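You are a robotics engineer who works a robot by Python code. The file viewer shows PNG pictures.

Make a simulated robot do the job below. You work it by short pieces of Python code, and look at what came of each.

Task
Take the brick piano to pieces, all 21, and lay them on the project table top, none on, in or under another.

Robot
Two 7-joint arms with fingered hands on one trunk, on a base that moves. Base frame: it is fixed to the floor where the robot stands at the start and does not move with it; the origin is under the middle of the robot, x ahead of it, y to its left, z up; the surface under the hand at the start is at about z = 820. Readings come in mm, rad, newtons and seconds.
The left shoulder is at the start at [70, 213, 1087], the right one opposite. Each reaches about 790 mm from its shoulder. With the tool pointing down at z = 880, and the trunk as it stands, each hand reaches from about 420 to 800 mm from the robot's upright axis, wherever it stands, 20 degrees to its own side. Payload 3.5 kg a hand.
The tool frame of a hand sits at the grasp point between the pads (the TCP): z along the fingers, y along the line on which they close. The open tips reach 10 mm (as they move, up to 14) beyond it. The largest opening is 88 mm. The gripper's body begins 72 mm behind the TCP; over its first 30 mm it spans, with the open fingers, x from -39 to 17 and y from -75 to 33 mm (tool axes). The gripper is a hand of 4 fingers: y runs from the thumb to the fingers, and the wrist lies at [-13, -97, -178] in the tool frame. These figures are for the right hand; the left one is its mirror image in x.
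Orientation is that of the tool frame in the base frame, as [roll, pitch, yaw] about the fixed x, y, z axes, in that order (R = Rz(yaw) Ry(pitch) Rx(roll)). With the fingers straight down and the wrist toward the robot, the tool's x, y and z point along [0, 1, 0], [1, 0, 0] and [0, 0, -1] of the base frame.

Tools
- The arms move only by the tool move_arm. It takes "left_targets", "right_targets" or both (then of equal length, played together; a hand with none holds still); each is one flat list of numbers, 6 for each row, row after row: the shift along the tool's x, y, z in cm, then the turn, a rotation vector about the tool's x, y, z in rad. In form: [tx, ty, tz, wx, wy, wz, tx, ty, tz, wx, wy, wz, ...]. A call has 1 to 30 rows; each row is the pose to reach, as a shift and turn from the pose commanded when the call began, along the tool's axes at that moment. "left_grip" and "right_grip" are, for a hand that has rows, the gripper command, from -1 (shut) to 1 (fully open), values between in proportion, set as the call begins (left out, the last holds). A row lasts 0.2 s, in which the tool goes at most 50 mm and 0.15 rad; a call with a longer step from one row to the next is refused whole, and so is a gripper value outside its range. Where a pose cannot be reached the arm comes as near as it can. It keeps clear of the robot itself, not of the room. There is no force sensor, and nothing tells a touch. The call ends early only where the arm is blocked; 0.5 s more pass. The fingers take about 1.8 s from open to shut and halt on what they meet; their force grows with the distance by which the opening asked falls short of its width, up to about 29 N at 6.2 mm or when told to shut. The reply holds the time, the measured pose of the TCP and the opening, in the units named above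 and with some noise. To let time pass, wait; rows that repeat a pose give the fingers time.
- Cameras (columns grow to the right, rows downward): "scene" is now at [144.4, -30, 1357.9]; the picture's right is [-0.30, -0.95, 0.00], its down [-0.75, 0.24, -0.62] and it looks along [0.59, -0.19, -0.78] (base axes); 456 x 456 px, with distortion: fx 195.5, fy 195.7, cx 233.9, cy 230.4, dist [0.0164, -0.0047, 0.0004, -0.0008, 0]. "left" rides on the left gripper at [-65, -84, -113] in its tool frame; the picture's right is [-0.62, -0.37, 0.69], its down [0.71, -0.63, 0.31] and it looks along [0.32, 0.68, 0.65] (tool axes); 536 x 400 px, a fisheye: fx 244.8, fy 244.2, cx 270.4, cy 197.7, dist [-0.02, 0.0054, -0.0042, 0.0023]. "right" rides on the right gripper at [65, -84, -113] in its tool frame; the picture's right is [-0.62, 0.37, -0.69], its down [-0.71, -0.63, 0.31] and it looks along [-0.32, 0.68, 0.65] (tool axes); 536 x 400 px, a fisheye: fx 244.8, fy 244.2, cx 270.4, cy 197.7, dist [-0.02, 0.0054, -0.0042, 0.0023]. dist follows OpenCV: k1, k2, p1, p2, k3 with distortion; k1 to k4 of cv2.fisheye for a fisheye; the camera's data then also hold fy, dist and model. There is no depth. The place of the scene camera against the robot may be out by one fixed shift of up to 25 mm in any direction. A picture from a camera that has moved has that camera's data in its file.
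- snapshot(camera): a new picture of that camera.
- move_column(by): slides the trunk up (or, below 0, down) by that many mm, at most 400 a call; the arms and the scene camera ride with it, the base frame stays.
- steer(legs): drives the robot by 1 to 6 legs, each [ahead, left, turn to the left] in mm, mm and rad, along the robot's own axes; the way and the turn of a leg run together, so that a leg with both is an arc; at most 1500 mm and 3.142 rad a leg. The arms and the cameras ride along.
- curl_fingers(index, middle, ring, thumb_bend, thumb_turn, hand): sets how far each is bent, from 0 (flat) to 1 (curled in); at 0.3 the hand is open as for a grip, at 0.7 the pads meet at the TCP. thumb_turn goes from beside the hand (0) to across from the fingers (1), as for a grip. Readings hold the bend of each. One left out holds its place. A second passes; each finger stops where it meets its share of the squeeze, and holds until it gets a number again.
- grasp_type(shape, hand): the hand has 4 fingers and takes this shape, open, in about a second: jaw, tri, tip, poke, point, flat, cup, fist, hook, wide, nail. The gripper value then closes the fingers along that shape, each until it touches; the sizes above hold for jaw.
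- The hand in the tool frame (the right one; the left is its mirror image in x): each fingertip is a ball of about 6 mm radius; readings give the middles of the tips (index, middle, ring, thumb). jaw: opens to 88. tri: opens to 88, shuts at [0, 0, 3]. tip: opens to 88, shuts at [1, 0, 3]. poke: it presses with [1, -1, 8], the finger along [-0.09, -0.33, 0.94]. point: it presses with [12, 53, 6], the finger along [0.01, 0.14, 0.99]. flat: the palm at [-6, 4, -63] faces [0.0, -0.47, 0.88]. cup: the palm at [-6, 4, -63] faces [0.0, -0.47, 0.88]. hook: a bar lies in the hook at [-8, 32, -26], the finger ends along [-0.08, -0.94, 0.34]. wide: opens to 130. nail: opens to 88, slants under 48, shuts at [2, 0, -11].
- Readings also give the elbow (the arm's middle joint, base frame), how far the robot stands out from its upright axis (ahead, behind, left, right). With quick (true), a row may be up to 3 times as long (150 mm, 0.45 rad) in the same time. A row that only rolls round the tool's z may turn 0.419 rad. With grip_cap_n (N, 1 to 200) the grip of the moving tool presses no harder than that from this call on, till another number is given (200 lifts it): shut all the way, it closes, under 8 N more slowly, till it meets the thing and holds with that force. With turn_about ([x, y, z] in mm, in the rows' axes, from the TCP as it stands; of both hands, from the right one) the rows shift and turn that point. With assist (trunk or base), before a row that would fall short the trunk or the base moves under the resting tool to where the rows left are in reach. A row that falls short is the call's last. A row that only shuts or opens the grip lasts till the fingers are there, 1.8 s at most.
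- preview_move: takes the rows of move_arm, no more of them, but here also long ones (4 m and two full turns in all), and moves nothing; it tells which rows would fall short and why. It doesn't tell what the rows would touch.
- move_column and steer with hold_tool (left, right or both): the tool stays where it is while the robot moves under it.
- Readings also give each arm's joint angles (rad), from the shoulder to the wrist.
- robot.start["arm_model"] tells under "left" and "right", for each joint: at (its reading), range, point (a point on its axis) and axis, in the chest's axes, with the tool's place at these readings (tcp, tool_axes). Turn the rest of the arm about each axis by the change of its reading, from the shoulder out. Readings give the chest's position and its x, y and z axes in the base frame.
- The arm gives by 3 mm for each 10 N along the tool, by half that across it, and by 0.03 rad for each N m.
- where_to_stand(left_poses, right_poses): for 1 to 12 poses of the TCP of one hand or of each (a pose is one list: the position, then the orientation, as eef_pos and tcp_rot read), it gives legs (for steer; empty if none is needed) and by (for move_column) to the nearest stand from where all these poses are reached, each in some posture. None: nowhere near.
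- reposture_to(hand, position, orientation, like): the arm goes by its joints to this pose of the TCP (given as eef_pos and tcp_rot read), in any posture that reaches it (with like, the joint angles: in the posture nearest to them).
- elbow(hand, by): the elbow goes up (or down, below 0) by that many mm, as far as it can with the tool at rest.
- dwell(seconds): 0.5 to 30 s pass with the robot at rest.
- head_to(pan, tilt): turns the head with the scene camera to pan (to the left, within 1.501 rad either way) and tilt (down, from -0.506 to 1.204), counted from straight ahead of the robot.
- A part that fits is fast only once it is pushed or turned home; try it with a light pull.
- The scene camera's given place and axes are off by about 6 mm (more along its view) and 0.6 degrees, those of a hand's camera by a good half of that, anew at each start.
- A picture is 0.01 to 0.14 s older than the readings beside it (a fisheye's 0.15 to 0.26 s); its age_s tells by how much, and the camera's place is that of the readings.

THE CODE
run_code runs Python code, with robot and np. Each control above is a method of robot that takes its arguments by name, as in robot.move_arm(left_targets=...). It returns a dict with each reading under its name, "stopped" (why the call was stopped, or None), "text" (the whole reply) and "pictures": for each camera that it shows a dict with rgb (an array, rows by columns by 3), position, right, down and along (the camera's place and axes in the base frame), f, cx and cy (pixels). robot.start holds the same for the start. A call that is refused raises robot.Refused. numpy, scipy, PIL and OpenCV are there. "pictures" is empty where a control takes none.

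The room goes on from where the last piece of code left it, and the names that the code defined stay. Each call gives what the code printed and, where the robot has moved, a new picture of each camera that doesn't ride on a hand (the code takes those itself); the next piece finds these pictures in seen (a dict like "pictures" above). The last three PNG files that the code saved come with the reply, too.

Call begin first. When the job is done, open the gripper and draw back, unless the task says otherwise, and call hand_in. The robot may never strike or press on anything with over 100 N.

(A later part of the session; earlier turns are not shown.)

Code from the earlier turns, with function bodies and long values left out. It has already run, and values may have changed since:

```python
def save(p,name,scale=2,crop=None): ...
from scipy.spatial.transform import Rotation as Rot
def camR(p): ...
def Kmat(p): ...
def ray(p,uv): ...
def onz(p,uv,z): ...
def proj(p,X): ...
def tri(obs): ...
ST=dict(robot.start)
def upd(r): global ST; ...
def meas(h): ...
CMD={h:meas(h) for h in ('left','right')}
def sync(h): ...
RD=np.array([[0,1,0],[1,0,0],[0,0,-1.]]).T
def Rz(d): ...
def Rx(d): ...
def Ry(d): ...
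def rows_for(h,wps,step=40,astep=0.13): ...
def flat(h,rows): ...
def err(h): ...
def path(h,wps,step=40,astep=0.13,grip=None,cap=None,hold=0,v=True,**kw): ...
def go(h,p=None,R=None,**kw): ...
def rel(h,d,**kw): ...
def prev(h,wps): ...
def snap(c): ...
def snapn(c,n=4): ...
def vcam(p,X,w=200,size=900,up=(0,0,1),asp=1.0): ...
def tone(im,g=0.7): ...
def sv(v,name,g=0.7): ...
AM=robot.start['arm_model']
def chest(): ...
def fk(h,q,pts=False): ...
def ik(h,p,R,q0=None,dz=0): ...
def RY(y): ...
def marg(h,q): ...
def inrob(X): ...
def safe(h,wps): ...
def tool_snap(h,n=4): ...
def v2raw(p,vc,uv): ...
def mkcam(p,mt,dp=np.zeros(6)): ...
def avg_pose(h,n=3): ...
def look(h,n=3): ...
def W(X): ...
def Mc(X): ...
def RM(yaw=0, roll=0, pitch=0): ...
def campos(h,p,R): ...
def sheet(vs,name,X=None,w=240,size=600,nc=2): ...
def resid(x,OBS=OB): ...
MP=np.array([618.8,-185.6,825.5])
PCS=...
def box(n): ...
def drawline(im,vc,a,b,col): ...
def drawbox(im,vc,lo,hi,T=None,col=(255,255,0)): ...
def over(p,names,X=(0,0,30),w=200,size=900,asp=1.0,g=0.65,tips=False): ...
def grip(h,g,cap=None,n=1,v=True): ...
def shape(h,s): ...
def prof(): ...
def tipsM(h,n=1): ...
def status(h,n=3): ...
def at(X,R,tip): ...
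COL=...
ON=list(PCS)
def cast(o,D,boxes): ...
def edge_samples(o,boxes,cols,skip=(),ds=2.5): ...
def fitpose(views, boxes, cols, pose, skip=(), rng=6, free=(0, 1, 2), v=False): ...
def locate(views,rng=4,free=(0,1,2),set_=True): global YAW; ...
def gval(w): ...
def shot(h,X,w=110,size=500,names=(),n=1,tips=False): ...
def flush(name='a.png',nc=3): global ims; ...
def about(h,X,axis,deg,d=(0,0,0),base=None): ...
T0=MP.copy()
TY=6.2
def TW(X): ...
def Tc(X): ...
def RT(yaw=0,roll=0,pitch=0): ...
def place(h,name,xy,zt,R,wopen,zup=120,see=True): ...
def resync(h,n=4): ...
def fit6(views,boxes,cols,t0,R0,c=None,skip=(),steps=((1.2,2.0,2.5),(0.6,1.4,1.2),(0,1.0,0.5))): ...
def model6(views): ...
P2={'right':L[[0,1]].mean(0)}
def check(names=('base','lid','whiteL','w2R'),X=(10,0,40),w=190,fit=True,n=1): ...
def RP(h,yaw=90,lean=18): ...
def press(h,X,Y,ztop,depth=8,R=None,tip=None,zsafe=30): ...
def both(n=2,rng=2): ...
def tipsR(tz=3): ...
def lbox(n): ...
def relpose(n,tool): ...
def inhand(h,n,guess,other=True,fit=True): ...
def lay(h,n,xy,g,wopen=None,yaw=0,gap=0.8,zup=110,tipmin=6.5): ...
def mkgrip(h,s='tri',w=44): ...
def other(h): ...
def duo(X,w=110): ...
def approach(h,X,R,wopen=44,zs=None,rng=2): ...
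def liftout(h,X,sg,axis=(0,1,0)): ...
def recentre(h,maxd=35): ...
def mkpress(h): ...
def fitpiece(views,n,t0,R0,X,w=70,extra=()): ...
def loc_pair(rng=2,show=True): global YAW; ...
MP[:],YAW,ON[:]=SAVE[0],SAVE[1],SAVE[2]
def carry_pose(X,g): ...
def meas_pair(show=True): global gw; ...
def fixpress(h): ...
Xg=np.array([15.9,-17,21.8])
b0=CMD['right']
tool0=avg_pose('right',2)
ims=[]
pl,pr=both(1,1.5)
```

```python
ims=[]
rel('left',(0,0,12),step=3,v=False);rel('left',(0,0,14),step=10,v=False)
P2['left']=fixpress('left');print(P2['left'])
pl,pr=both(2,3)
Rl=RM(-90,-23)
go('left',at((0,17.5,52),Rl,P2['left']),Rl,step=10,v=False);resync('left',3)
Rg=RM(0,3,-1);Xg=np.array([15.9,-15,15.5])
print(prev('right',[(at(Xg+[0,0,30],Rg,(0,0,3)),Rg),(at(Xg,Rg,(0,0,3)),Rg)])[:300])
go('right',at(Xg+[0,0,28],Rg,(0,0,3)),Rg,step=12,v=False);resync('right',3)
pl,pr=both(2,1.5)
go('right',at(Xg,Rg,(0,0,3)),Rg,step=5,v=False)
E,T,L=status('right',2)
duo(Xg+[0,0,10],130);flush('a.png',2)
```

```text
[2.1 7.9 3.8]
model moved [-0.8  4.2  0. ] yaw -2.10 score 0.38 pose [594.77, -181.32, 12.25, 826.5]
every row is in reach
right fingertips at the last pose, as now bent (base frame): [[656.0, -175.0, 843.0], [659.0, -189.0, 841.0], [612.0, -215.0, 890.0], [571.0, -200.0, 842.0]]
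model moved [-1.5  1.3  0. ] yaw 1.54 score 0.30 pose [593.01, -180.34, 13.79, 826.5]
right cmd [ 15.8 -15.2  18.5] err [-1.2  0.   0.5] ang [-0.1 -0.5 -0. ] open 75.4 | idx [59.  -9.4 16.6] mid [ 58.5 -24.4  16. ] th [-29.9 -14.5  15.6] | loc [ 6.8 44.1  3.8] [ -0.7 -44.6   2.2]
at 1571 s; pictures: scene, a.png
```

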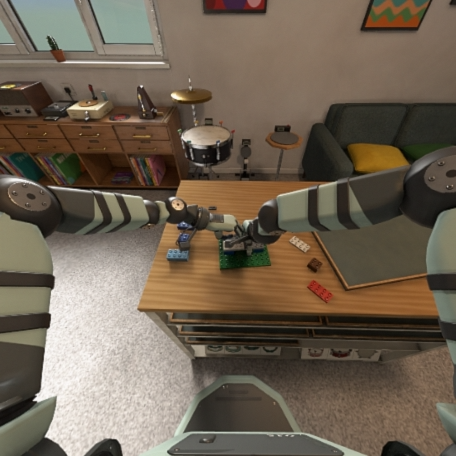

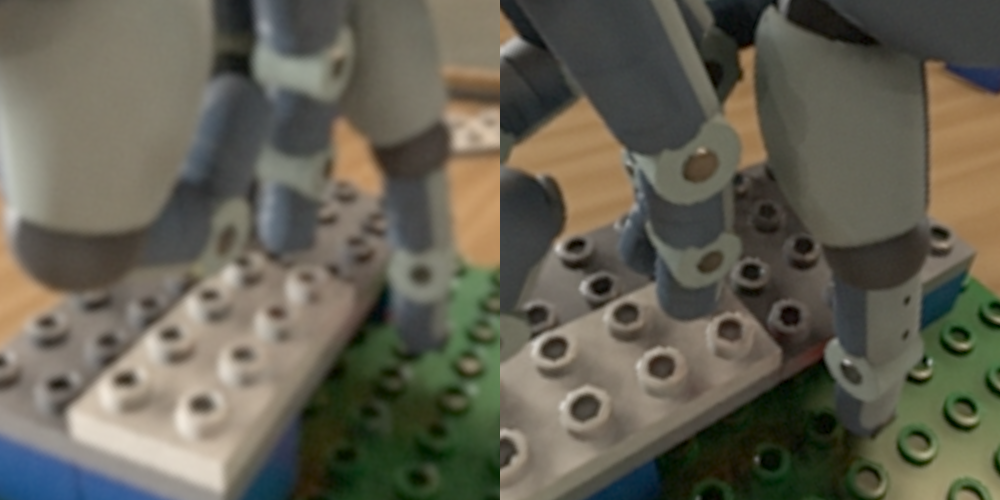

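```python
ims=[]
MP[0],MP[1],YAW=594.3,-181.0,12.6
go('right',at(Xg+[0.5,0.5,-0.3],Rg,(0,0,3)),Rg,step=3,v=False)
grip('right',gval(50),cap=200,n=5);status('right',2)
go('left',at((-0.5,17.5,38-8),Rl,P2['left']),Rl,step=4,v=False);status('left',1)
b0=CMD['right'];tool0=avg_pose('right',2);gG=relpose('greyR',tool0)
shot('right',(10,-25,20),120,400)
for a in (2.5,5,7.5):
    go('right',*about('right',(15.9,-63.6,19.08),(1,0,0),a,(0,min(1.0,a*0.3),0),base=b0),step=1.5,astep=0.03,v=False);E,T,L=status('right',1)
    shot('right',(10,-25,20),120,400)
flush('a.png',4)
```

```text
right grip 0.13636363636363646 open 53.3 tips [[8.0, 33.1, 2.9], [-8.3, 34.2, 3.5], [-20.6, -4.4, -53.6], [-0.4, -32.0, 2.2]] bend [0.45, 0.45, 1.0, 0.47, 1.0] None
right cmd [ 16.3 -14.7  18.2] err [ 0.1 -0.1  1.4] ang [-0.  -0.5 -0. ] open 52.7 | idx [50.4 -7.9 18.5] mid [ 50.4 -22.1  17.1] th [-15.5 -14.8  16.5] | loc [ 7.  33.9  2.4] [ -0.4 -32.    2.2]
left cmd [-2.6 26.2 30.4] err [ 0.3 -2.1  9.4] ang [-0.9 -0.6  0. ] open 23.8 | idx [-8.  14.7 40.5] mid [ 6.3 15.5 39.9] th [-7.4 40.  70.8] | loc [-5.6  8.9  3.1] [ -4.9  -2.  -34.8]
right cmd [ 16.3 -13.9  20.3] err [-3.5 -1.  -3. ] ang [-0.5 -0.9  0.3] open 53.1 | idx [45.4 -7.4 15.1] mid [ 47.2 -21.6  15.2] th [-21.2 -14.9  14.3] | loc [ 7.3 32.5  3.9] [ -0.2 -34.1   1.8]
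right cmd [ 16.3 -13.8  22.5] err [ 0.2 -0.8  1.3] ang [-0.2 -0.5 -0.2] open 52.7 | idx [48.9 -7.2 22.8] mid [ 49.7 -22.   19.7] th [-16.  -13.3  19.3] | loc [ 7.4 32.3  2.8] [  0.4 -32.6   3.8]
right cmd [ 16.3 -14.   24.6] err [-1.1 -1.5  1.3] ang [-0.  -0.6  0.3] open 51.2 | idx [47.4 -8.4 25.2] mid [ 47.8 -22.3  20.9] th [-16.1 -14.5  23.4] | loc [ 6.9 32.1  2.8] [  0.5 -31.4   1.8]
at 1585 s; pictures: scene, a.png
```

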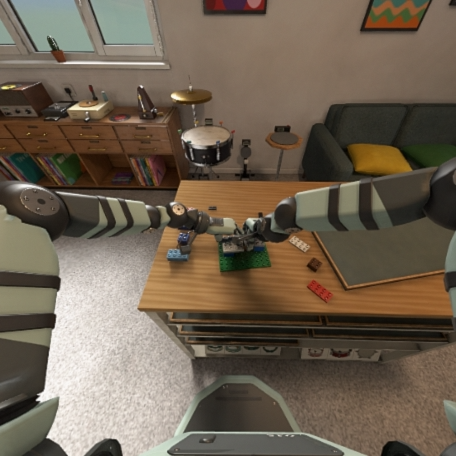

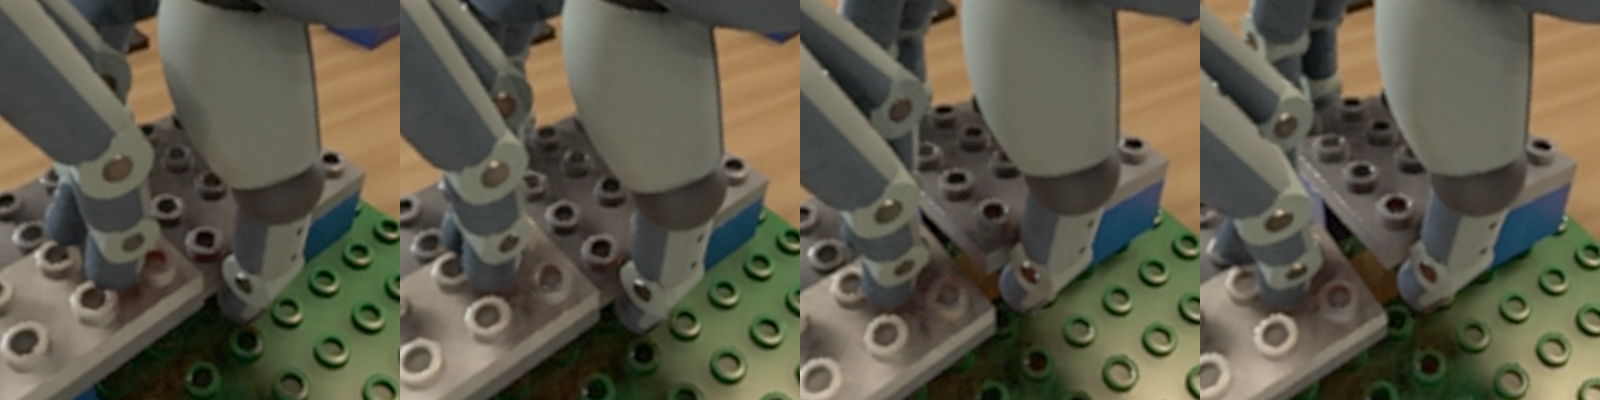

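```python
ims=[]
pr=look('right',3);pl=look('left',2)
ims.append(over(pr,(),(0,-35,15),110,700));ims.append(over(pl,(),(0,-35,15),110,700))
status('left',1);status('right',1)
flush('a.png',2)
```

```text
left cmd [-2.6 26.2 30.4] err [-0.3 -1.9  7.2] ang [-0.6 -0.6 -0.1] open 22.8 | idx [-7.2 18.7 37.4] mid [ 8.4 13.1 37.9] th [-8.  40.1 68.6] | loc [-4.3  5.1  2.4] [ -4.9  -2.  -34.8]
right cmd [ 16.3 -14.   24.6] err [-2.4 -0.6  0.8] ang [-0.2 -0.4  0.4] open 51.6 | idx [45.8 -7.1 24.9] mid [ 46.9 -23.3  22. ] th [-17.5 -13.9  22.9] | loc [ 7.2 31.8  2.6] [  0.3 -31.5   1.8]
at 1589 s; pictures: scene, a.png
```

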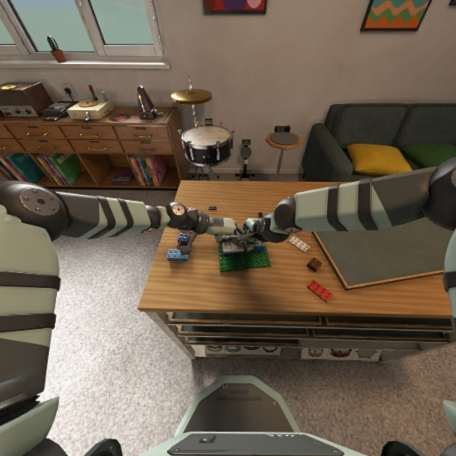

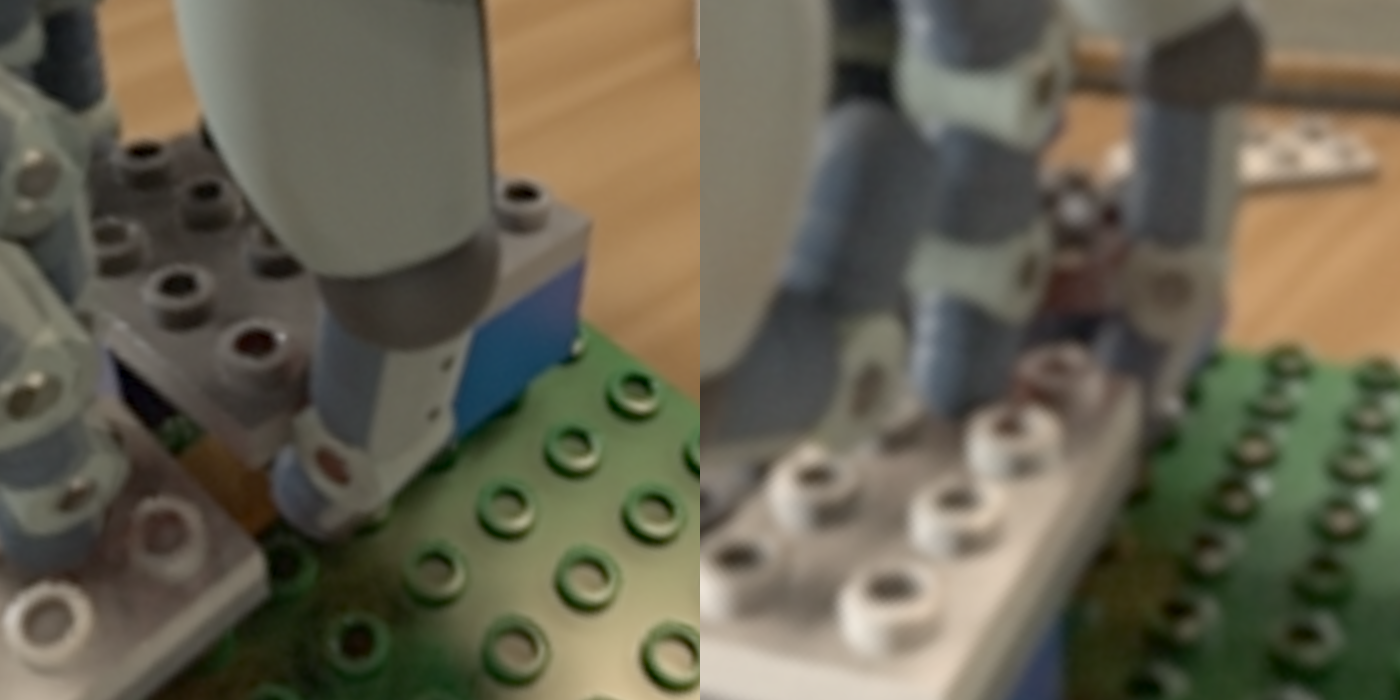

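```python
ims=[]
ok=liftout('right',(15.9,-63.6,0),0,axis=(1,0,0))
rel('right',Rz(YAW)@np.array([0,-15,12]),step=5,v=False)
pr=look('right',2);pl=look('left',2)
ims.append(over(pr,(),(10,-50,40),140,700));ims.append(over(pl,(),(10,-50,40),140,700))
status('right',1)
flush('a.png',2)
```

```text
3 err [-2.3 -1.   0.4] open 51.6
7 err [-3.2 -1.3  0.9] open 51.6
14 err [-2. -0.  0.] open 51.6
right cmd [ 16.3 -29.   50.6] err [-2.5  0.6 -0.2] ang [-0.2 -0.4  0.4] open 51.6 | idx [ 45.7 -20.9  49.9] mid [ 46.7 -35.8  45.3] th [-17.6 -27.7  47.9] | loc [ 7.2 31.8  2.6] [  0.3 -31.5   1.8]
at 1595 s; pictures: scene, a.png
```

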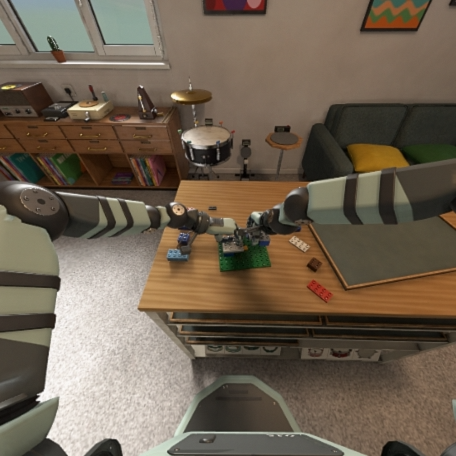

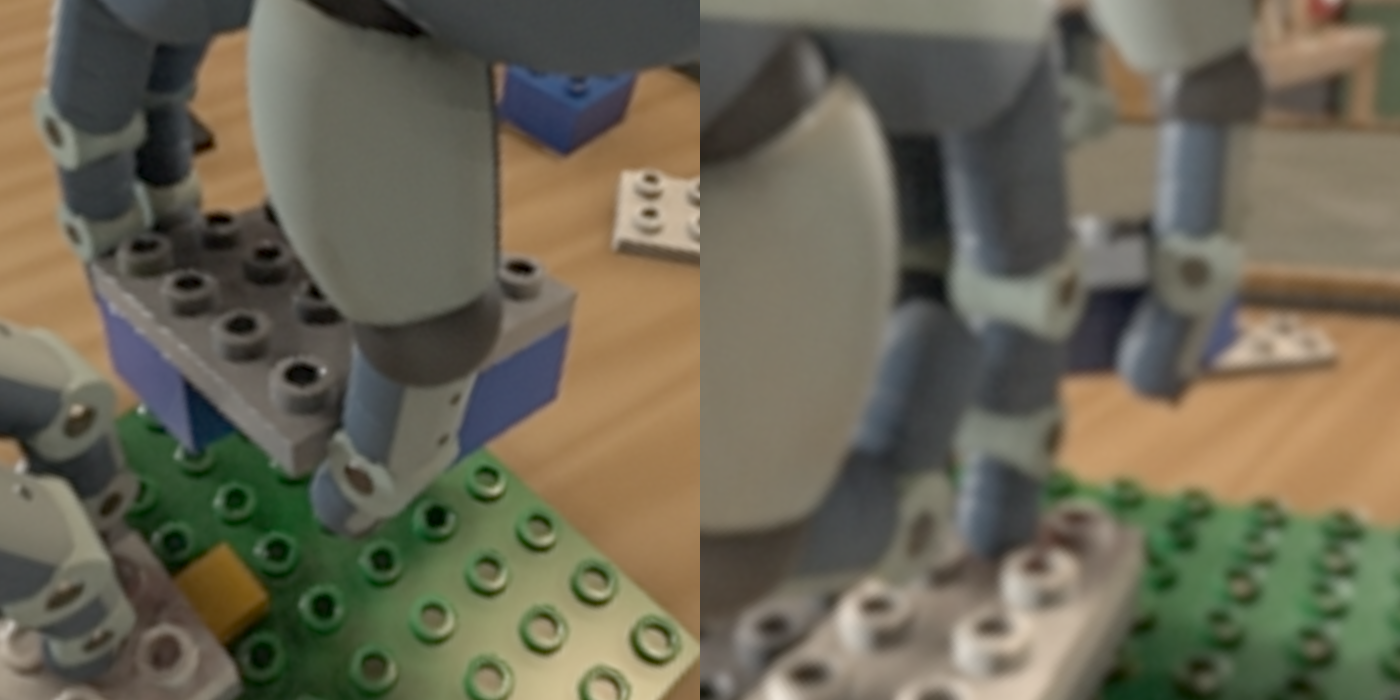

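```python
ims=[]
rel('left',(0,0,12),step=3,v=False);rel('left',(0,0,12),step=10,v=False)
go('left',at((60,50,62),RM(-90,-25),P2['left']),RM(-90,-25),step=15,v=False)
b1=CMD['right']
go('right',*about('right',(15,-30,50),(1,0,0),22,(0,-5,30),base=b1),step=8,astep=0.06,v=False)
pr=look('right',2);pl=look('left',3)
ims.append(over(pr,(),(10,-20,45),200,700));ims.append(over(pl,(),(15,-40,70),130,700))
flush('a.png',2)
```

```text
at 1603 s; pictures: scene, a.png
```

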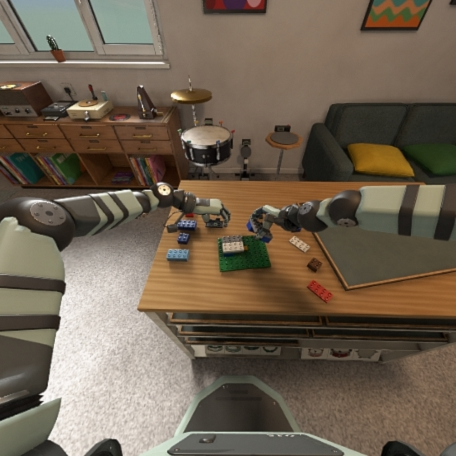

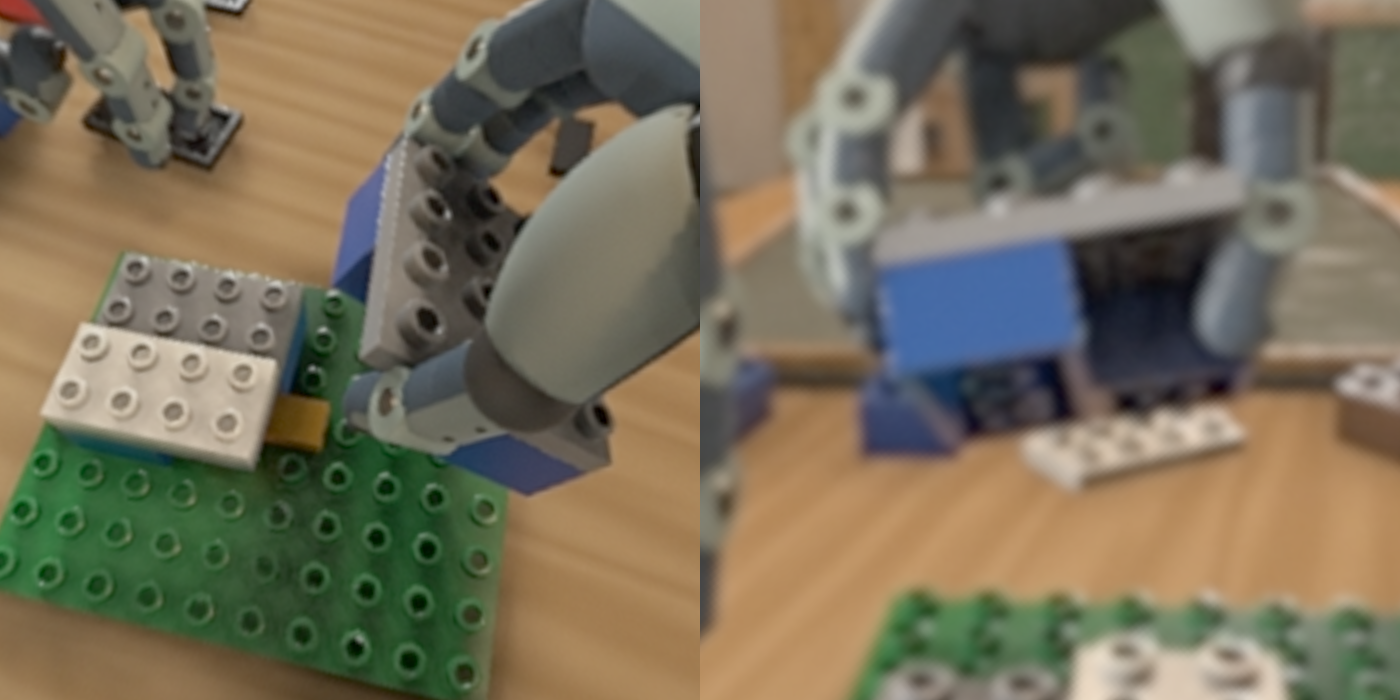

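```python
ims=[]
PCS['legBR']=(5,2,5,4,0,3,1);PCS['legBL']=(5,2,1,4,0,3,1)
for n in ('greyR','legFR','legBR'): ON.remove(n)
UN=['greyR','legFR','legBR']
# unit frame = model frame at seat
p_,R_=pr['tcp'],pr['R']
t0=p_+R_@(tool0[1].T@(W((0,0,0))-tool0[0]));R0=R_@tool0[1].T@Rz(YAW)
t0=t0+R0@[0,0,3]
tU,RU,sc=fit6([pl,pr],[box(n) for n in UN],[COL[n] for n in UN],t0,R0,steps=((2,3,4),(1.2,2.0,2.5),(0.6,1.4,1.2),(0,1.0,0.5)))
print(sc,np.degrees(Rot.from_matrix(Rz(YAW).T@RU).as_rotvec()),Mc(tU+RU@[16,-32,12]),np.degrees(Rot.from_matrix(R0.T@RU).as_rotvec()))
for v in (pl,pr):
    vc=vcam(v,tU+RU@[16,-32,12],130,700);im=np.ascontiguousarray(tone(vc['rgb'],0.6))
    for n in UN: drawbox(im,vc,*box(n),T=lambda X:X@RU.T+tU)
    ims.append(im)
flush('a.png',2)
gU=(R_.T@(tU-p_),R_.T@RU)
print({k:ST[k] for k in ST if 'base' in k or 'chest' in k or 'elbow' in k or 'stand' in k or 'column' in k})
```

```text
0.396912239190408 [30.6 11.2  3.4] [ 10.8 -48.9  72.3] [ 1.1 10.3  0.3]
{'left_elbow': [364.6, 111.4, 1138.8], 'right_elbow': [407.3, -551.5, 1197.7], 'stands out': [638.0, 265.0, 381.0, 429.0], 'chest position': [63.0, -236.0, 1087.7], 'chest axes': [[0.9927, 0.1204, -0.004], [-0.1204, 0.9927, 0.0], [0.004, 0.0005, 1.0]]}
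at 1603 s; pictures: a.png
```

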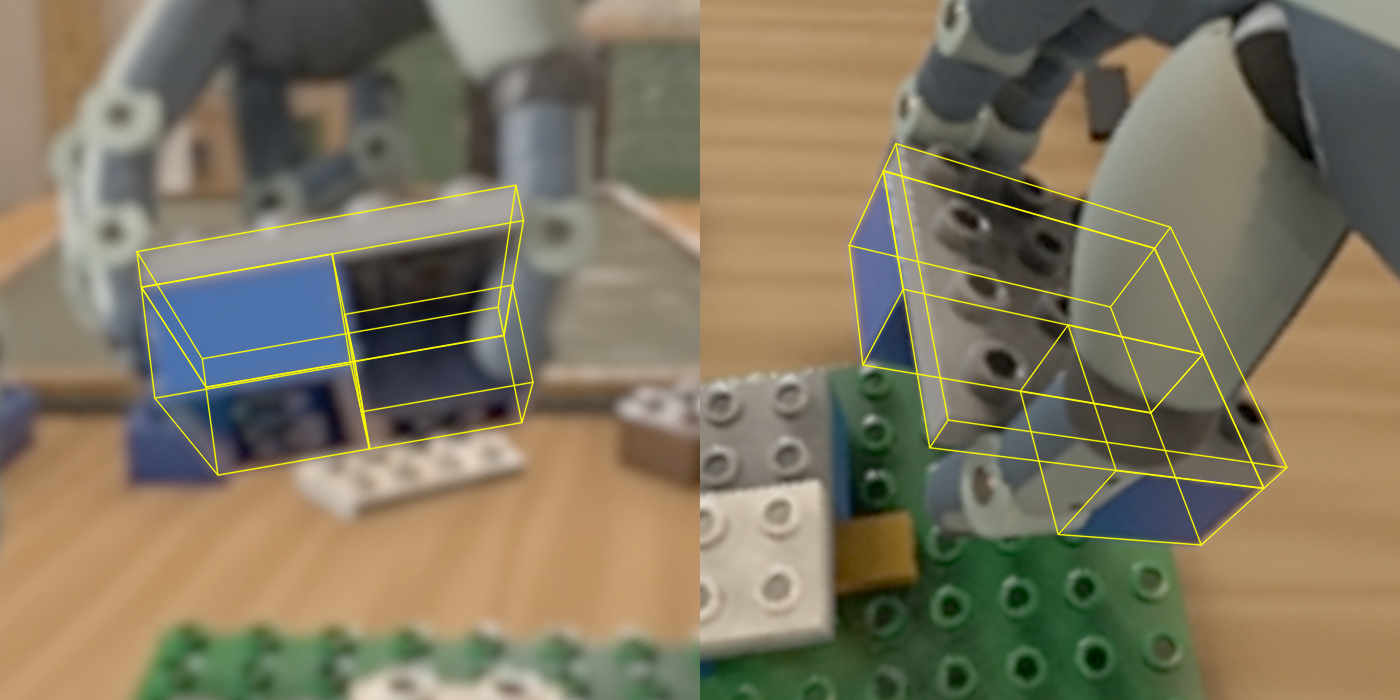

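```python
def upose(xy,roll,yaw,g,edge,gap=0.5):
    Ru=Rz(TY+yaw)@Rx(roll);tu=TW((*xy,gap))-Ru@np.array(edge,float);R=Ru@g[1].T
    return tu-R@g[0],R
def clear(h,p,R):
    s=1 if h=='right' else -1
    B=np.array([[s*x,y,z] for x in (-39,17) for y in (-75,33) for z in (-72,-102)])@R.T+p
    w=p+R@[-13*s,-97,-178];c=p+R@[65*s,-84,-113]
    print('tcp',Tc(p),'body min z %.0f'%(B[:,2].min()-T0[2]),'wrist',Tc(w),'cam',Tc(c))
for xy in ((-150,-30),(-130,-130)):
  for yaw in (0,20,-20):
    p,R=upose(xy,76,yaw,gU,(16,-63.6,0));clear('right',p,R);q,e=ik('right',p,R);print(xy,yaw,np.round(q,2),round(e,1),prev('right',[(p+[0,0,60],R),(p,R)])[:160])
print(np.round(AM['right']['range'],2).tolist(),ST['right_joint angles'])
```

```text
tcp [-146.6  -30.9   51.4] body min z 25 wrist [-280.2 -182.7   70.8] cam [-253.2 -107.1  134.4]
(-150, -30) 0 [ 1.2  1.   0.8  2.3 -0.9  0.4 -0.9] 0.0 every row is in reach
right fingertips at the last pose, as now bent (base frame): [[510.0, -237.0, 879.0], [512.0, -239.0, 864.0], [469.0, -295.0, 862.0], [446
tcp [-146.5  -29.7   51.4] body min z 25 wrist [-220.1 -218.    70.8] cam [-220.6 -137.7  134.4]
(-150, -30) 20 [ 1.5  1.   0.8  2.1 -0.6 -0.  -0.6] 0.0 every row is in reach
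right fingertips at the last pose, as now bent (base frame): [[508.0, -225.0, 879.0], [510.0, -226.0, 864.0], [490.0, -294.0, 862.0], [447
tcp [-147.1  -32.    51.4] body min z 25 wrist [-324.5 -128.9   70.8] cam [-273.3  -67.2  134.4]
(-150, -30) -20 [ 0.7  0.7  1.3  2.4 -1.4  0.6 -1.6] 0.0 right hand would fall short: row 1 (row 1: joint 4 at its end (1 is at the shoulder); short by 20.0 mm and 0.14 rad; another posture of the arm reaches the last
tcp [-126.6 -130.9   51.4] body min z 25 wrist [-260.2 -282.7   70.8] cam [-233.2 -207.1  134.4]
(-130, -130) 0 [ 1.5  1.3  0.7  2.2 -0.8  0.1 -0.7] 0.0 every row is in reach
right fingertips at the last pose, as now bent (base frame): [[541.0, -334.0, 879.0], [542.0, -336.0, 864.0], [500.0, -393.0, 862.0], [477
tcp [-126.5 -129.7   51.4] body min z 25 wrist [-200.1 -318.    70.8] cam [-200.6 -237.7  134.4]
(-130, -130) 20 [ 1.6  1.2  0.7  2.  -0.5 -0.3 -0.5] 0.0 every row is in reach
right fingertips at the last pose, as now bent (base frame): [[539.0, -322.0, 879.0], [541.0, -323.0, 864.0], [521.0, -391.0, 862.0], [478
tcp [-127.1 -132.    51.4] body min z 25 wrist [-304.5 -228.9   70.8] cam [-253.3 -167.2  134.4]
(-130, -130) -20 [ 1.1  1.1  0.8  2.4 -1.2  0.5 -1.1] 0.0 right hand would fall short: row 1 (row 1: joint 4 at its end (1 is at the shoulder); short by 8.0 mm and 0.052 rad; another posture of the arm reaches the last
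[[-1.15, 2.97], [-0.4, 2.57], [-2.57, 2.57], [0.03, 2.51], [-1.47, 1.47], [-2.01, 2.01], [-3.0, 3.0]] [2.084, 0.571, 0.857, 1.855, 0.33, 0.157, -0.208]
at 1603 s; pictures: scene
```

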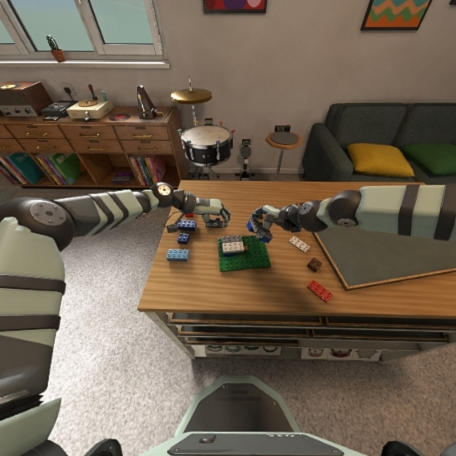

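```python
ims=[]
rel('left',(0,0,25),v=False);rel('right',(0,0,15),step=10,v=False)
r=upd(robot.steer(legs=[[-80,0,0]]));print(r['stopped'],ST['chest position'],ST['chest axes'])
upd(robot.dwell(seconds=1));resync('left',3);resync('right',3)
print(ST['right_opening'],Tc(CMD['right'][0]),Tc(CMD['left'][0]))
XY=(-150,-25)
p,R=upose(XY,80,0,gU,(16,-63.6,0));clear('right',p,R);print(np.round(Tc(fk('right',ik('right',p,R)[0],True)[2])))
wp=[(p+[0,0,55],R),(p+[0,0,14],R)]
safe('right',wp+[(p,R)]);path('right',wp,step=15,astep=0.07,v=False);resync('right',3)
print(ST['right_opening'],Tc(ST['right_elbow']))
Xu=Mc(TW((XY[0],XY[1]-10,35)))
duo(Xu,160);flush('a.png',2)
```

```text
None [-14.3, -245.8, 1087.2] [[0.9927, 0.1203, -0.0041], [-0.1203, 0.9927, 0.0], [0.004, 0.0005, 1.0]]
51.3 [-87.6 -21.1 102.2] [-54.3  75.2  92.8]
tcp [-146.6  -29.4   51.2] body min z 20 wrist [-280.2 -182.2   60. ] cam [-253.2 -111.2  128.6]
[[-570. -130.  267.]
 [-569. -198.  267.]
 [-512. -264.  255.]
 [-366. -404.  204.]
 [-319. -243.   56.]
 [-280. -182.   60.]
 [-238. -147.   55.]]
51.3 [-365.8 -405.9  216.3]
at 1619 s; pictures: scene, a.png
```

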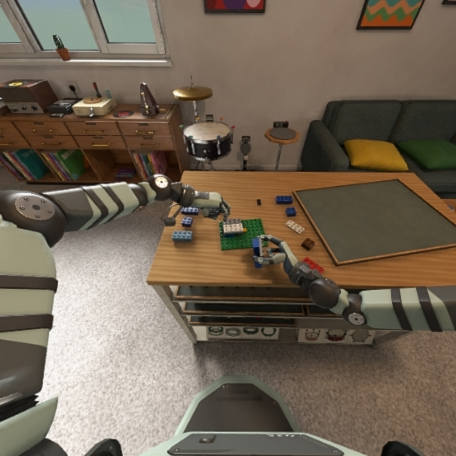

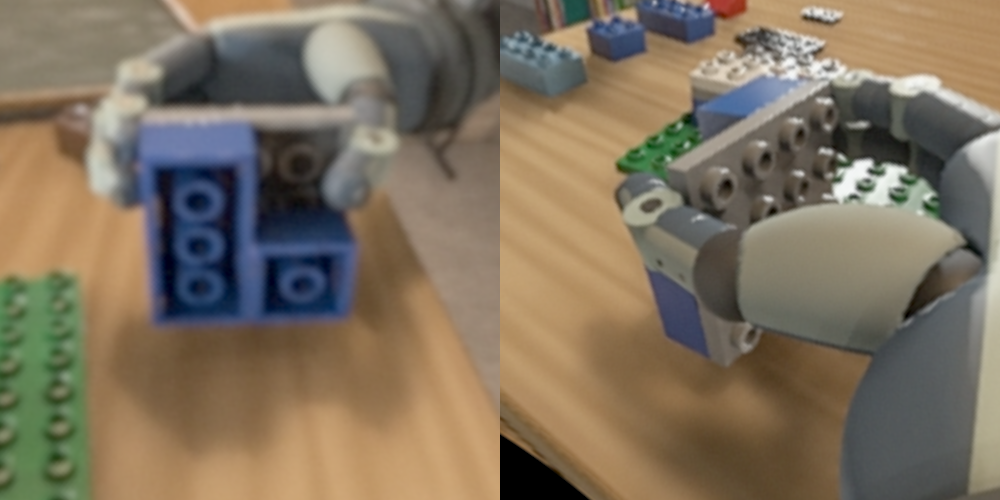

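```python
ims=[]
def fitU(views,tU,RU,names,w=130,steps=((1.2,2.0,2.5),(0.6,1.4,1.2),(0,1.0,0.5)),show=True):
    tU,RU,sc=fit6(views,[box(n) for n in names],[COL[n] for n in names],tU,RU,steps=steps)
    c=np.mean([np.mean(box(n),0) for n in names],0)
    print('score %.2f'%sc,'centre',Tc(tU+RU@c),'rot',np.round(Rot.from_matrix(Rz(TY).T@RU).as_euler('xyz',degrees=True),1))
    if show:
      for v in views:
        vc=vcam(v,tU+RU@c,w,500);im=np.ascontiguousarray(tone(vc['rgb'],0.6))
        for n in names: drawbox(im,vc,*box(n),T=lambda X:X@RU.T+tU)
        ims.append(im)
    return tU,RU
pr=look('right',2);pl=look('left',2)
tU,RU=fitU([pl,pr],pr['tcp']+pr['R']@gU[0],pr['R']@gU[1],UN)
gU=(pr['R'].T@(tU-pr['tcp']),pr['R'].T@RU)
p,R=upose(XY,81,0,gU,(16,-63.6,0),gap=0)
go('right',p,R,step=3,astep=0.04,v=False);status('right',2)
for w in (56,60,64,76): grip('right',gval(w),n=3,v=False)
pr=look('right',1);pl=look('left',2)
Ru=Rz(TY)@Rx(90);tU,RU=fitU([pl,pr],TW((*XY,0))-Ru@[16,-63.6,0],Ru,UN)
flush('a.png',2)
```

```text
score 0.38 centre [-149.6  -36.    43.9] rot [81.3  0.1  0.8]
right cmd [-123.6  -26.8   43.2] err [ 0.4 -0.1  0.2] ang [-0.   0.1  0.2] open 51.1 | idx [-92.2 -33.3  51.8] mid [-90.9 -35.2  36.3] th [-150.9  -14.1   42.6] | loc [ 7.9 31.6  3.2] [  0.7 -30.5   2.7]
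score 0.43 centre [-151.8  -38.5   26.7] rot [96.5 -0.4  2.7]
at 1630 s; pictures: scene, a.png
```

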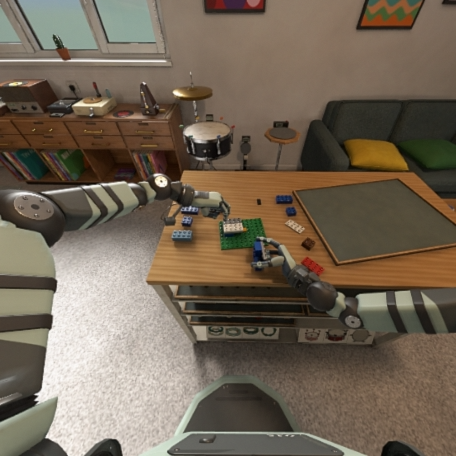

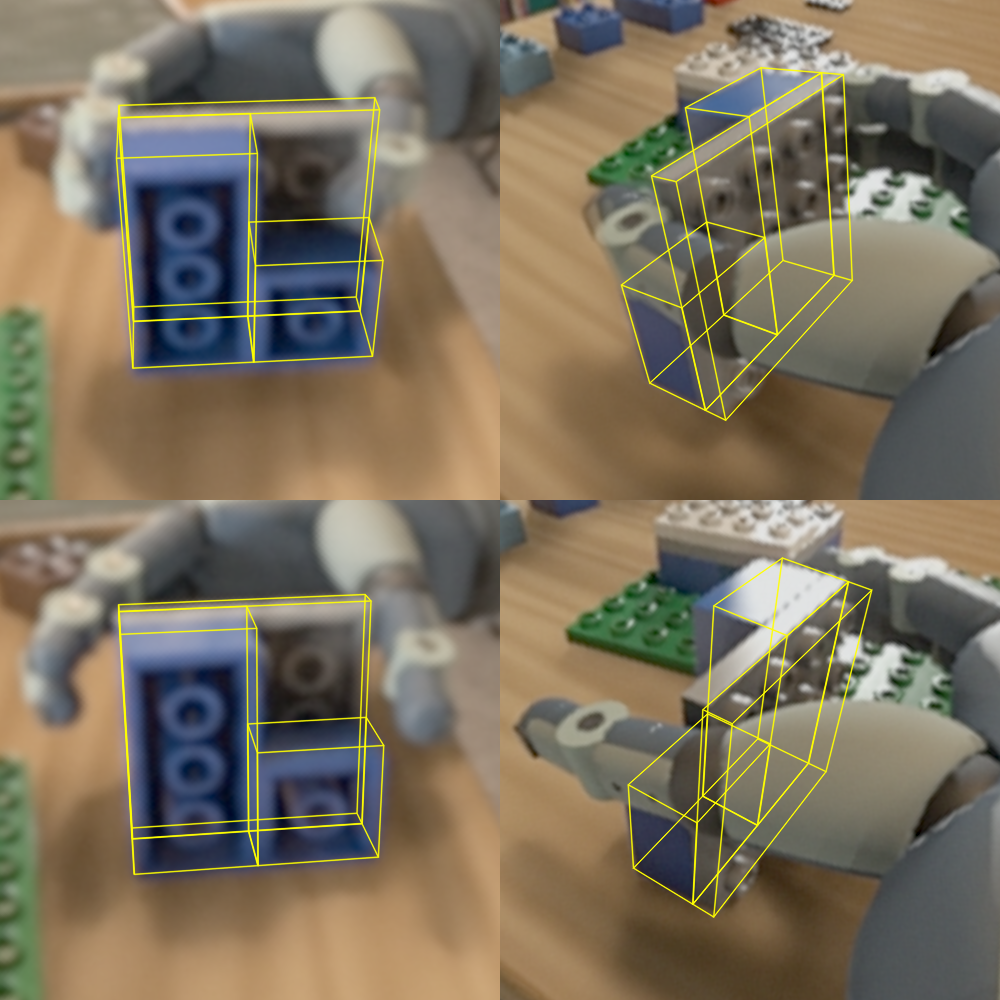

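```python
ims=[]
p0,R0=CMD['right']
wp=[(p0-R0[:,2]*25+[0,0,8],R0),(p0-R0[:,2]*45+[0,0,50],R0),(TW((-130,-190,130)),RT(0,25) if False else Rz(TY)@Rx(25)@RD)]
safe('right',wp);path('right',wp,step=20,astep=0.1,v=False)
mkgrip('left','tri',78)
def RTT(yaw=0,roll=0,pitch=0): return Rz(TY)@Rx(roll)@Ry(pitch)@Rz(yaw)@RD
Ru=Rz(TY+2.5)@Rx(90);tU=TW((-151,-25,0))-Ru@[16,-63.6,0]
Gp=np.array([15.9,-43.6,11.0])
Rl=Rz(TY+2.5)@Rx(-60)@RD
pg=tU+Ru@Gp-Rl@[0,0,3];clear('left',pg,Rl)
wp=[(pg-Rl[:,2]*45+[0,0,50],Rl),(pg-Rl[:,2]*45+[0,0,8],Rl)]
print(prev('left',wp+[(pg,Rl)])[:300]);print(np.round(Tc(fk('left',ik('left',pg,Rl)[0],True)[2])))
gL=(Rl.T@(tU-pg),Rl.T@Ru)
pe,Re=upose((-160,-45),180,0,gL,(16,-63.6,28.64));clear('left',pe,Re);print(prev('left',wp+[(pg,Rl),(pe+[0,0,20],Re),(pe,Re)])[:300])
```

```text
left tri 80.6 [[-7.5, 48.0, 3.2], [7.6, 47.9, 4.0], [21.3, -6.1, -45.9], [0.1, -46.0, 2.1]] [0.32, 0.32, 0.95, 0.35, 0.98]
left grip 0.7727272727272727 open 79.2 tips [[-6.0, 44.5, 3.2], [6.8, 45.1, 3.2], [21.3, -6.1, -45.9], [-0.4, -45.4, 2.4]] bend [0.35, 0.34, 0.95, 0.33, 0.98] None
tcp [-150.7  -33.4   21.5] body min z 24 wrist [-254.6  122.9   99.2] cam [-237.5   28.2  134.3]
every row is in reach
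left fingertips at the last pose, as now bent (base frame): [[521.0, -239.0, 848.0], [521.0, -233.0, 835.0], [462.0, -191.0, 848.0], [431.0, -249.0, 841.0]]
[[-574.  159.  267.]
 [-575.  226.  267.]
 [-497.  268.  276.]
 [-305.  348.  278.]
 [-265.  189.  127.]
 [-255.  123.  100.]
 [-220.   86.   78.]]
tcp [-160.1  -66.5   20.7] body min z 75 wrist [-257.1 -144.2  181.4] cam [-244.1 -179.3   86.1]
left hand would fall short: row 4, 5 (row 4: the arm would meet the robot's body; short by 7.0 mm and 0.279 rad; the last pose is in reach with the trunk moved by 50.0 mm; with assist the robot looks for a place from which the rows are in reach)
left fingertips at the last pose, as now bent (base fr
at 1638 s; pictures: scene
```

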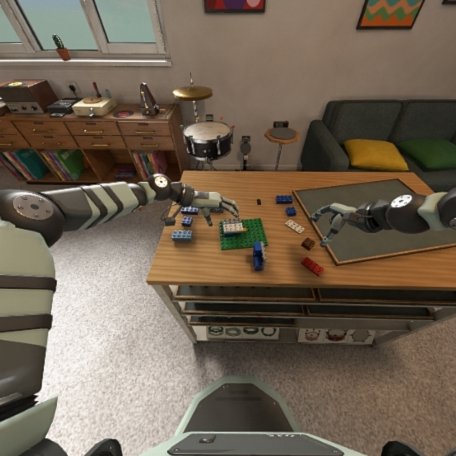

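```python
Rl=Rz(TY+2.5)@Rx(-66)@RD;Gp=np.array([15.9,-42.6,11.0])
pg=tU+Ru@Gp-Rl@[0,0,3];clear('left',pg,Rl)
gL=(Rl.T@(tU-pg),Rl.T@Ru)
wp=[(pg-Rl[:,2]*45+[0,0,50],Rl),(pg-Rl[:,2]*45+[0,0,8],Rl)]
for xy in ((-155,-45),(-155,-15)):
 for yaw in (0,-20,15):
  for roll in (180,172):
    pe,Re=upose(xy,roll,yaw,gL,(16,-63.6,28.64));print(xy,yaw,roll,prev('left',wp+[(pg,Rl),(pe+[0,0,20],Re),(pe,Re)])[:130].replace('\n',' '))
```

```text
tcp [-150.7  -33.3   22.2] body min z 16 wrist [-255.   130.3   82.7] cam [-238.    39.8  127.6]
(-155, -45) 0 180 left hand would fall short: row 4, 5 (row 4: the arm would meet the robot's body; short by 5.0 mm and 0.175 rad; another posture o
(-155, -45) 0 172 every row is in reach left fingertips at the last pose, as now bent (base frame): [[520.0, -271.0, 841.0], [519.0, -258.0, 843.0],
(-155, -45) -20 180 every row is in reach left fingertips at the last pose, as now bent (base frame): [[510.0, -289.0, 837.0], [513.0, -276.0, 842.0],
(-155, -45) -20 172 every row is in reach left fingertips at the last pose, as now bent (base frame): [[511.0, -286.0, 841.0], [514.0, -273.0, 843.0],
(-155, -45) 15 180 left hand would fall short: row 4, 5 (row 4: joint 2 at its end (1 is at the shoulder); short by 6.0 mm and 0.279 rad; the last po
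(-155, -45) 15 172 left hand would fall short: row 4, 5 (row 4: joint 2, 5 at its end (1 is at the shoulder); short by 3.0 mm and 0.14 rad; the last 
(-155, -15) 0 180 left hand would fall short: row 4, 5 (row 4: joint 2, 5 at its end (1 is at the shoulder); short by 1.0 mm and 0.052 rad; the last
(-155, -15) 0 172 every row is in reach left fingertips at the last pose, as now bent (base frame): [[517.0, -242.0, 840.0], [516.0, -228.0, 843.0],
(-155, -15) -20 180 every row is in reach left fingertips at the last pose, as now bent (base frame): [[507.0, -259.0, 837.0], [510.0, -246.0, 842.0],
(-155, -15) -20 172 every row is in reach left fingertips at the last pose, as now bent (base frame): [[507.0, -257.0, 840.0], [511.0, -243.0, 843.0],
(-155, -15) 15 180 left hand would fall short: row 4, 5 (row 4: joint 2, 5 at its end (1 is at the shoulder); short by 2.0 mm and 0.209 rad; the last
(-155, -15) 15 172 left hand would fall short: row 4, 5 (row 4: joint 2, 5 at its end (1 is at the shoulder); short by 1.0 mm and 0.052 rad; the last
at 1638 s; pictures: scene
```

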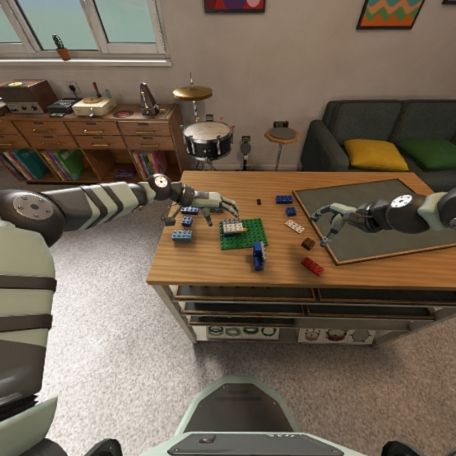

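```python
ims=[]
wp=[(TW((-130,70,110)),RTT(-30,-45))]+wp
safe('left',wp);path('left',wp,step=20,astep=0.1,v=False);resync('left',3)
pl=look('left',2);pr=look('right',2)
tU,RU=fitU([pl,pr],tU,Ru,UN);flush('a.png',2)
```

```text
score 0.40 centre [-150.1  -38.    26.8] rot [88.9  0.4  4.4]
at 1646 s; pictures: scene, a.png
```

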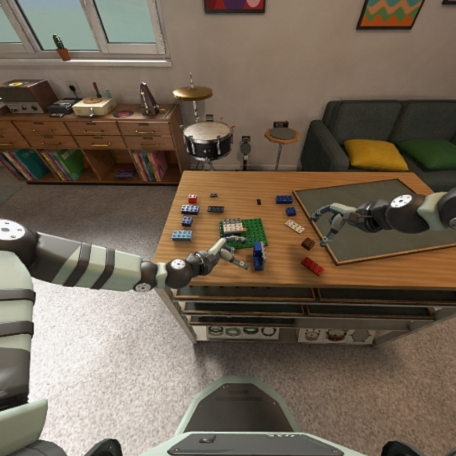

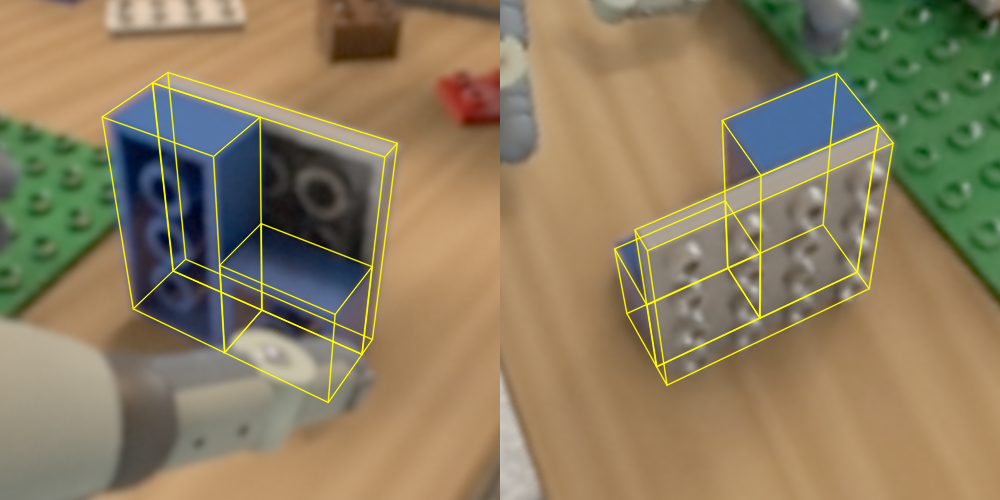

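```python
ims=[]
cU=tU+RU@[16,-63.6,12.7];cU[2]=T0[2]
Ru=Rz(TY+4)@Rx(90);tU=cU-Ru@[16,-63.6,12.7]
Rl=Rz(TY+4)@Rx(-66)@RD;Gp=np.array([15.9,-42.6,12.0])
pg=tU+Ru@Gp-Rl@[0,0,3]
path('left',[(pg-Rl[:,2]*20+[0,0,3],Rl),(pg,Rl)],step=7,v=False);status('left',1)
grip('left',gval(54),cap=12,n=6)
tl_=avg_pose('left',2);gL=(tl_[1].T@(tU-tl_[0]),tl_[1].T@Ru)
shot('left',Mc(tU+Ru@[16,-32,12]),130)
rel('left',(0,0,14),step=5,v=False);print(ST['left_opening'])
pe,Re=upose((-150,-45),177,-12,gL,(16,-63.6,28.64),gap=1.5)
wp=[(pe+[0,0,22],Re),(pe+[0,0,10],Re)]
safe('left',wp+[(pe,Re)]);path('left',wp,step=10,astep=0.07,v=False);resync('left',3);print(ST['left_opening'])
pl=look('left',2)
tU,RU=fitU([pl],pl['tcp']+pl['R']@gL[0],pl['R']@gL[1],UN,steps=())  if False else (pl['tcp']+pl['R']@gL[0],pl['R']@gL[1])
def showU(v,tU,RU,names,w=130,size=500):
    c=np.mean([np.mean(box(n),0) for n in names],0)
    vc=vcam(v,tU+RU@c,w,size);im=np.ascontiguousarray(tone(vc['rgb'],0.6))
    for n in names: drawbox(im,vc,*box(n),T=lambda X:X@RU.T+tU)
    ims.append(im)
showU(pl,tU,RU,UN);flush('a.png',2)
```

```text
left cmd [-128.3  -31.9   15.8] err [0.3 0.4 0.1] ang [-0.  -0.1  0.1] open 79.2 | idx [-83.7 -38.7  20.2] mid [-82.9 -33.5   8.5] th [-173.4  -32.1   15.2] | loc [-6.  44.5  3.2] [ -0.4 -45.4   2.4]
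left grip 0.2272727272727273 open 58.9 tips [[-6.9, 34.7, 2.6], [6.8, 35.5, 1.9], [21.1, -5.0, -56.0], [0.0, -36.3, 3.0]] bend [0.43, 0.43, 1.0, 0.44, 0.99] None
58.5
58.4
at 1663 s; pictures: scene, a.png
```

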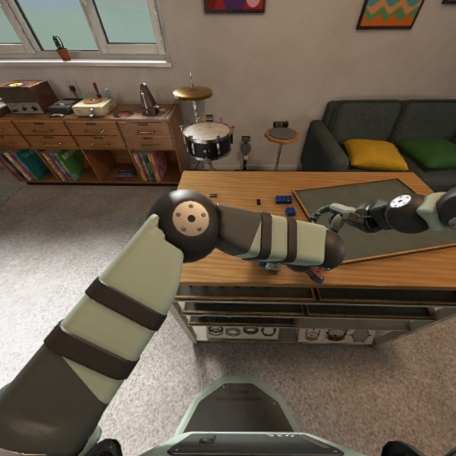

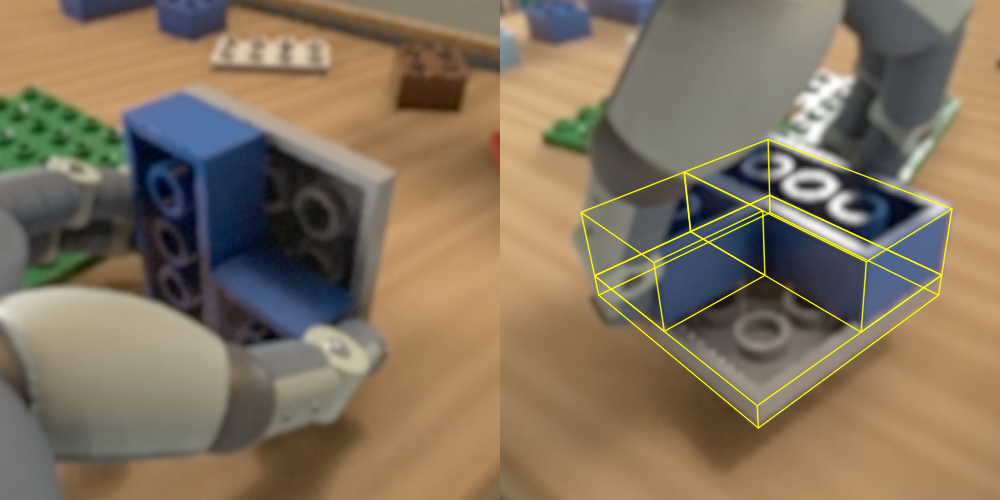

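```python
ims=[]
go('left',pe,Re,step=3,v=False);status('left',1)
tl_=avg_pose('left',1);tU,RU=tl_[0]+tl_[1]@gL[0],tl_[1]@gL[1]
grip('left',gval(78),cap=200,n=3,v=False)
rel('left',(0,0,40),step=10,v=False)
MAIN=dict(MP=MP.copy(),YAW=YAW,ON=list(ON))
PCS.update(fP=(2,4,3,4,-1,1,0),fB=(4,2,3,4,0,3,0),fF=(2,2,3,2,0,3,0));COL.update(fP=COL['greyR'],fB=COL['legBR'],fF=COL['legFR'])
c=tU+RU@[15.9,-31.8,19.08];MP[:]=[c[0],c[1],T0[2]+9.56];YAW=np.degrees(np.arctan2(RU[1,0],RU[0,0]));ON[:]=['fP','fB','fF']
print(Tc(MP),YAW,box('fP'),box('fB'),box('fF'))
wp=[(W((-10,40,90)),RM(-45,-10)),(W((-10,45,75)),RM(-90,-20))]
safe('left',wp);path('left',wp,step=20,astep=0.12,v=False)
mkpress('left');P2['left']=np.array(ST['left_fingertips'])[:2].mean(0)
Rk=RM(0,3,-8)
wp=[(W((16,-45,75)),Rk)]
safe('right',wp);path('right',wp,step=20,v=False,grip=gval(44),cap=200)
pl,pr=both(2,3)
for p in (pl,pr): ims.append(over(p,ON,(0,0,10),130,600))
flush('a.png',2)
```

```text
left cmd [-135.4  -63.1   16. ] err [ 0.7 -0.4 -0.7] ang [0.1 0.4 0.2] open 58.4 | idx [-103.5  -79.7   10.2] mid [-98.6 -67.8  14.5] th [-168.8  -51.1   12.7] | loc [-6.9 34.7  2.6] [  0.  -36.3   3. ]
[-155.9  -75.9    9.6] -5.62837797383239 (array([-31.8, -31.8,  -6.4]), array([31.8, 31.8,  0. ])) (array([  0. , -31.8,   0. ]), array([31.8, 31.8, 19.1])) (array([-31.8,   0. ,   0. ]), array([ 0. , 31.8, 19.1]))
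[[-4.1, 14.5, 5.7], [8.6, 8.1, 2.7], [20.9, -6.4, -46.6], [-5.6, -3.1, -34.1]] [0.56, 0.69, 0.95, 1.0, 1.0]
[[-5.5, 7.8, 3.2], [9.1, 8.4, 2.7], [21.6, -5.9, -45.6], [-5.2, -1.9, -35.1]] [0.68, 0.69, 0.95, 1.0, 1.0]
model moved [-0.9  1.7  0. ] yaw 1.25 score 0.40 pose [474.56, -280.57, -4.37, 829.66]
at 1692 s; pictures: scene, a.png
```

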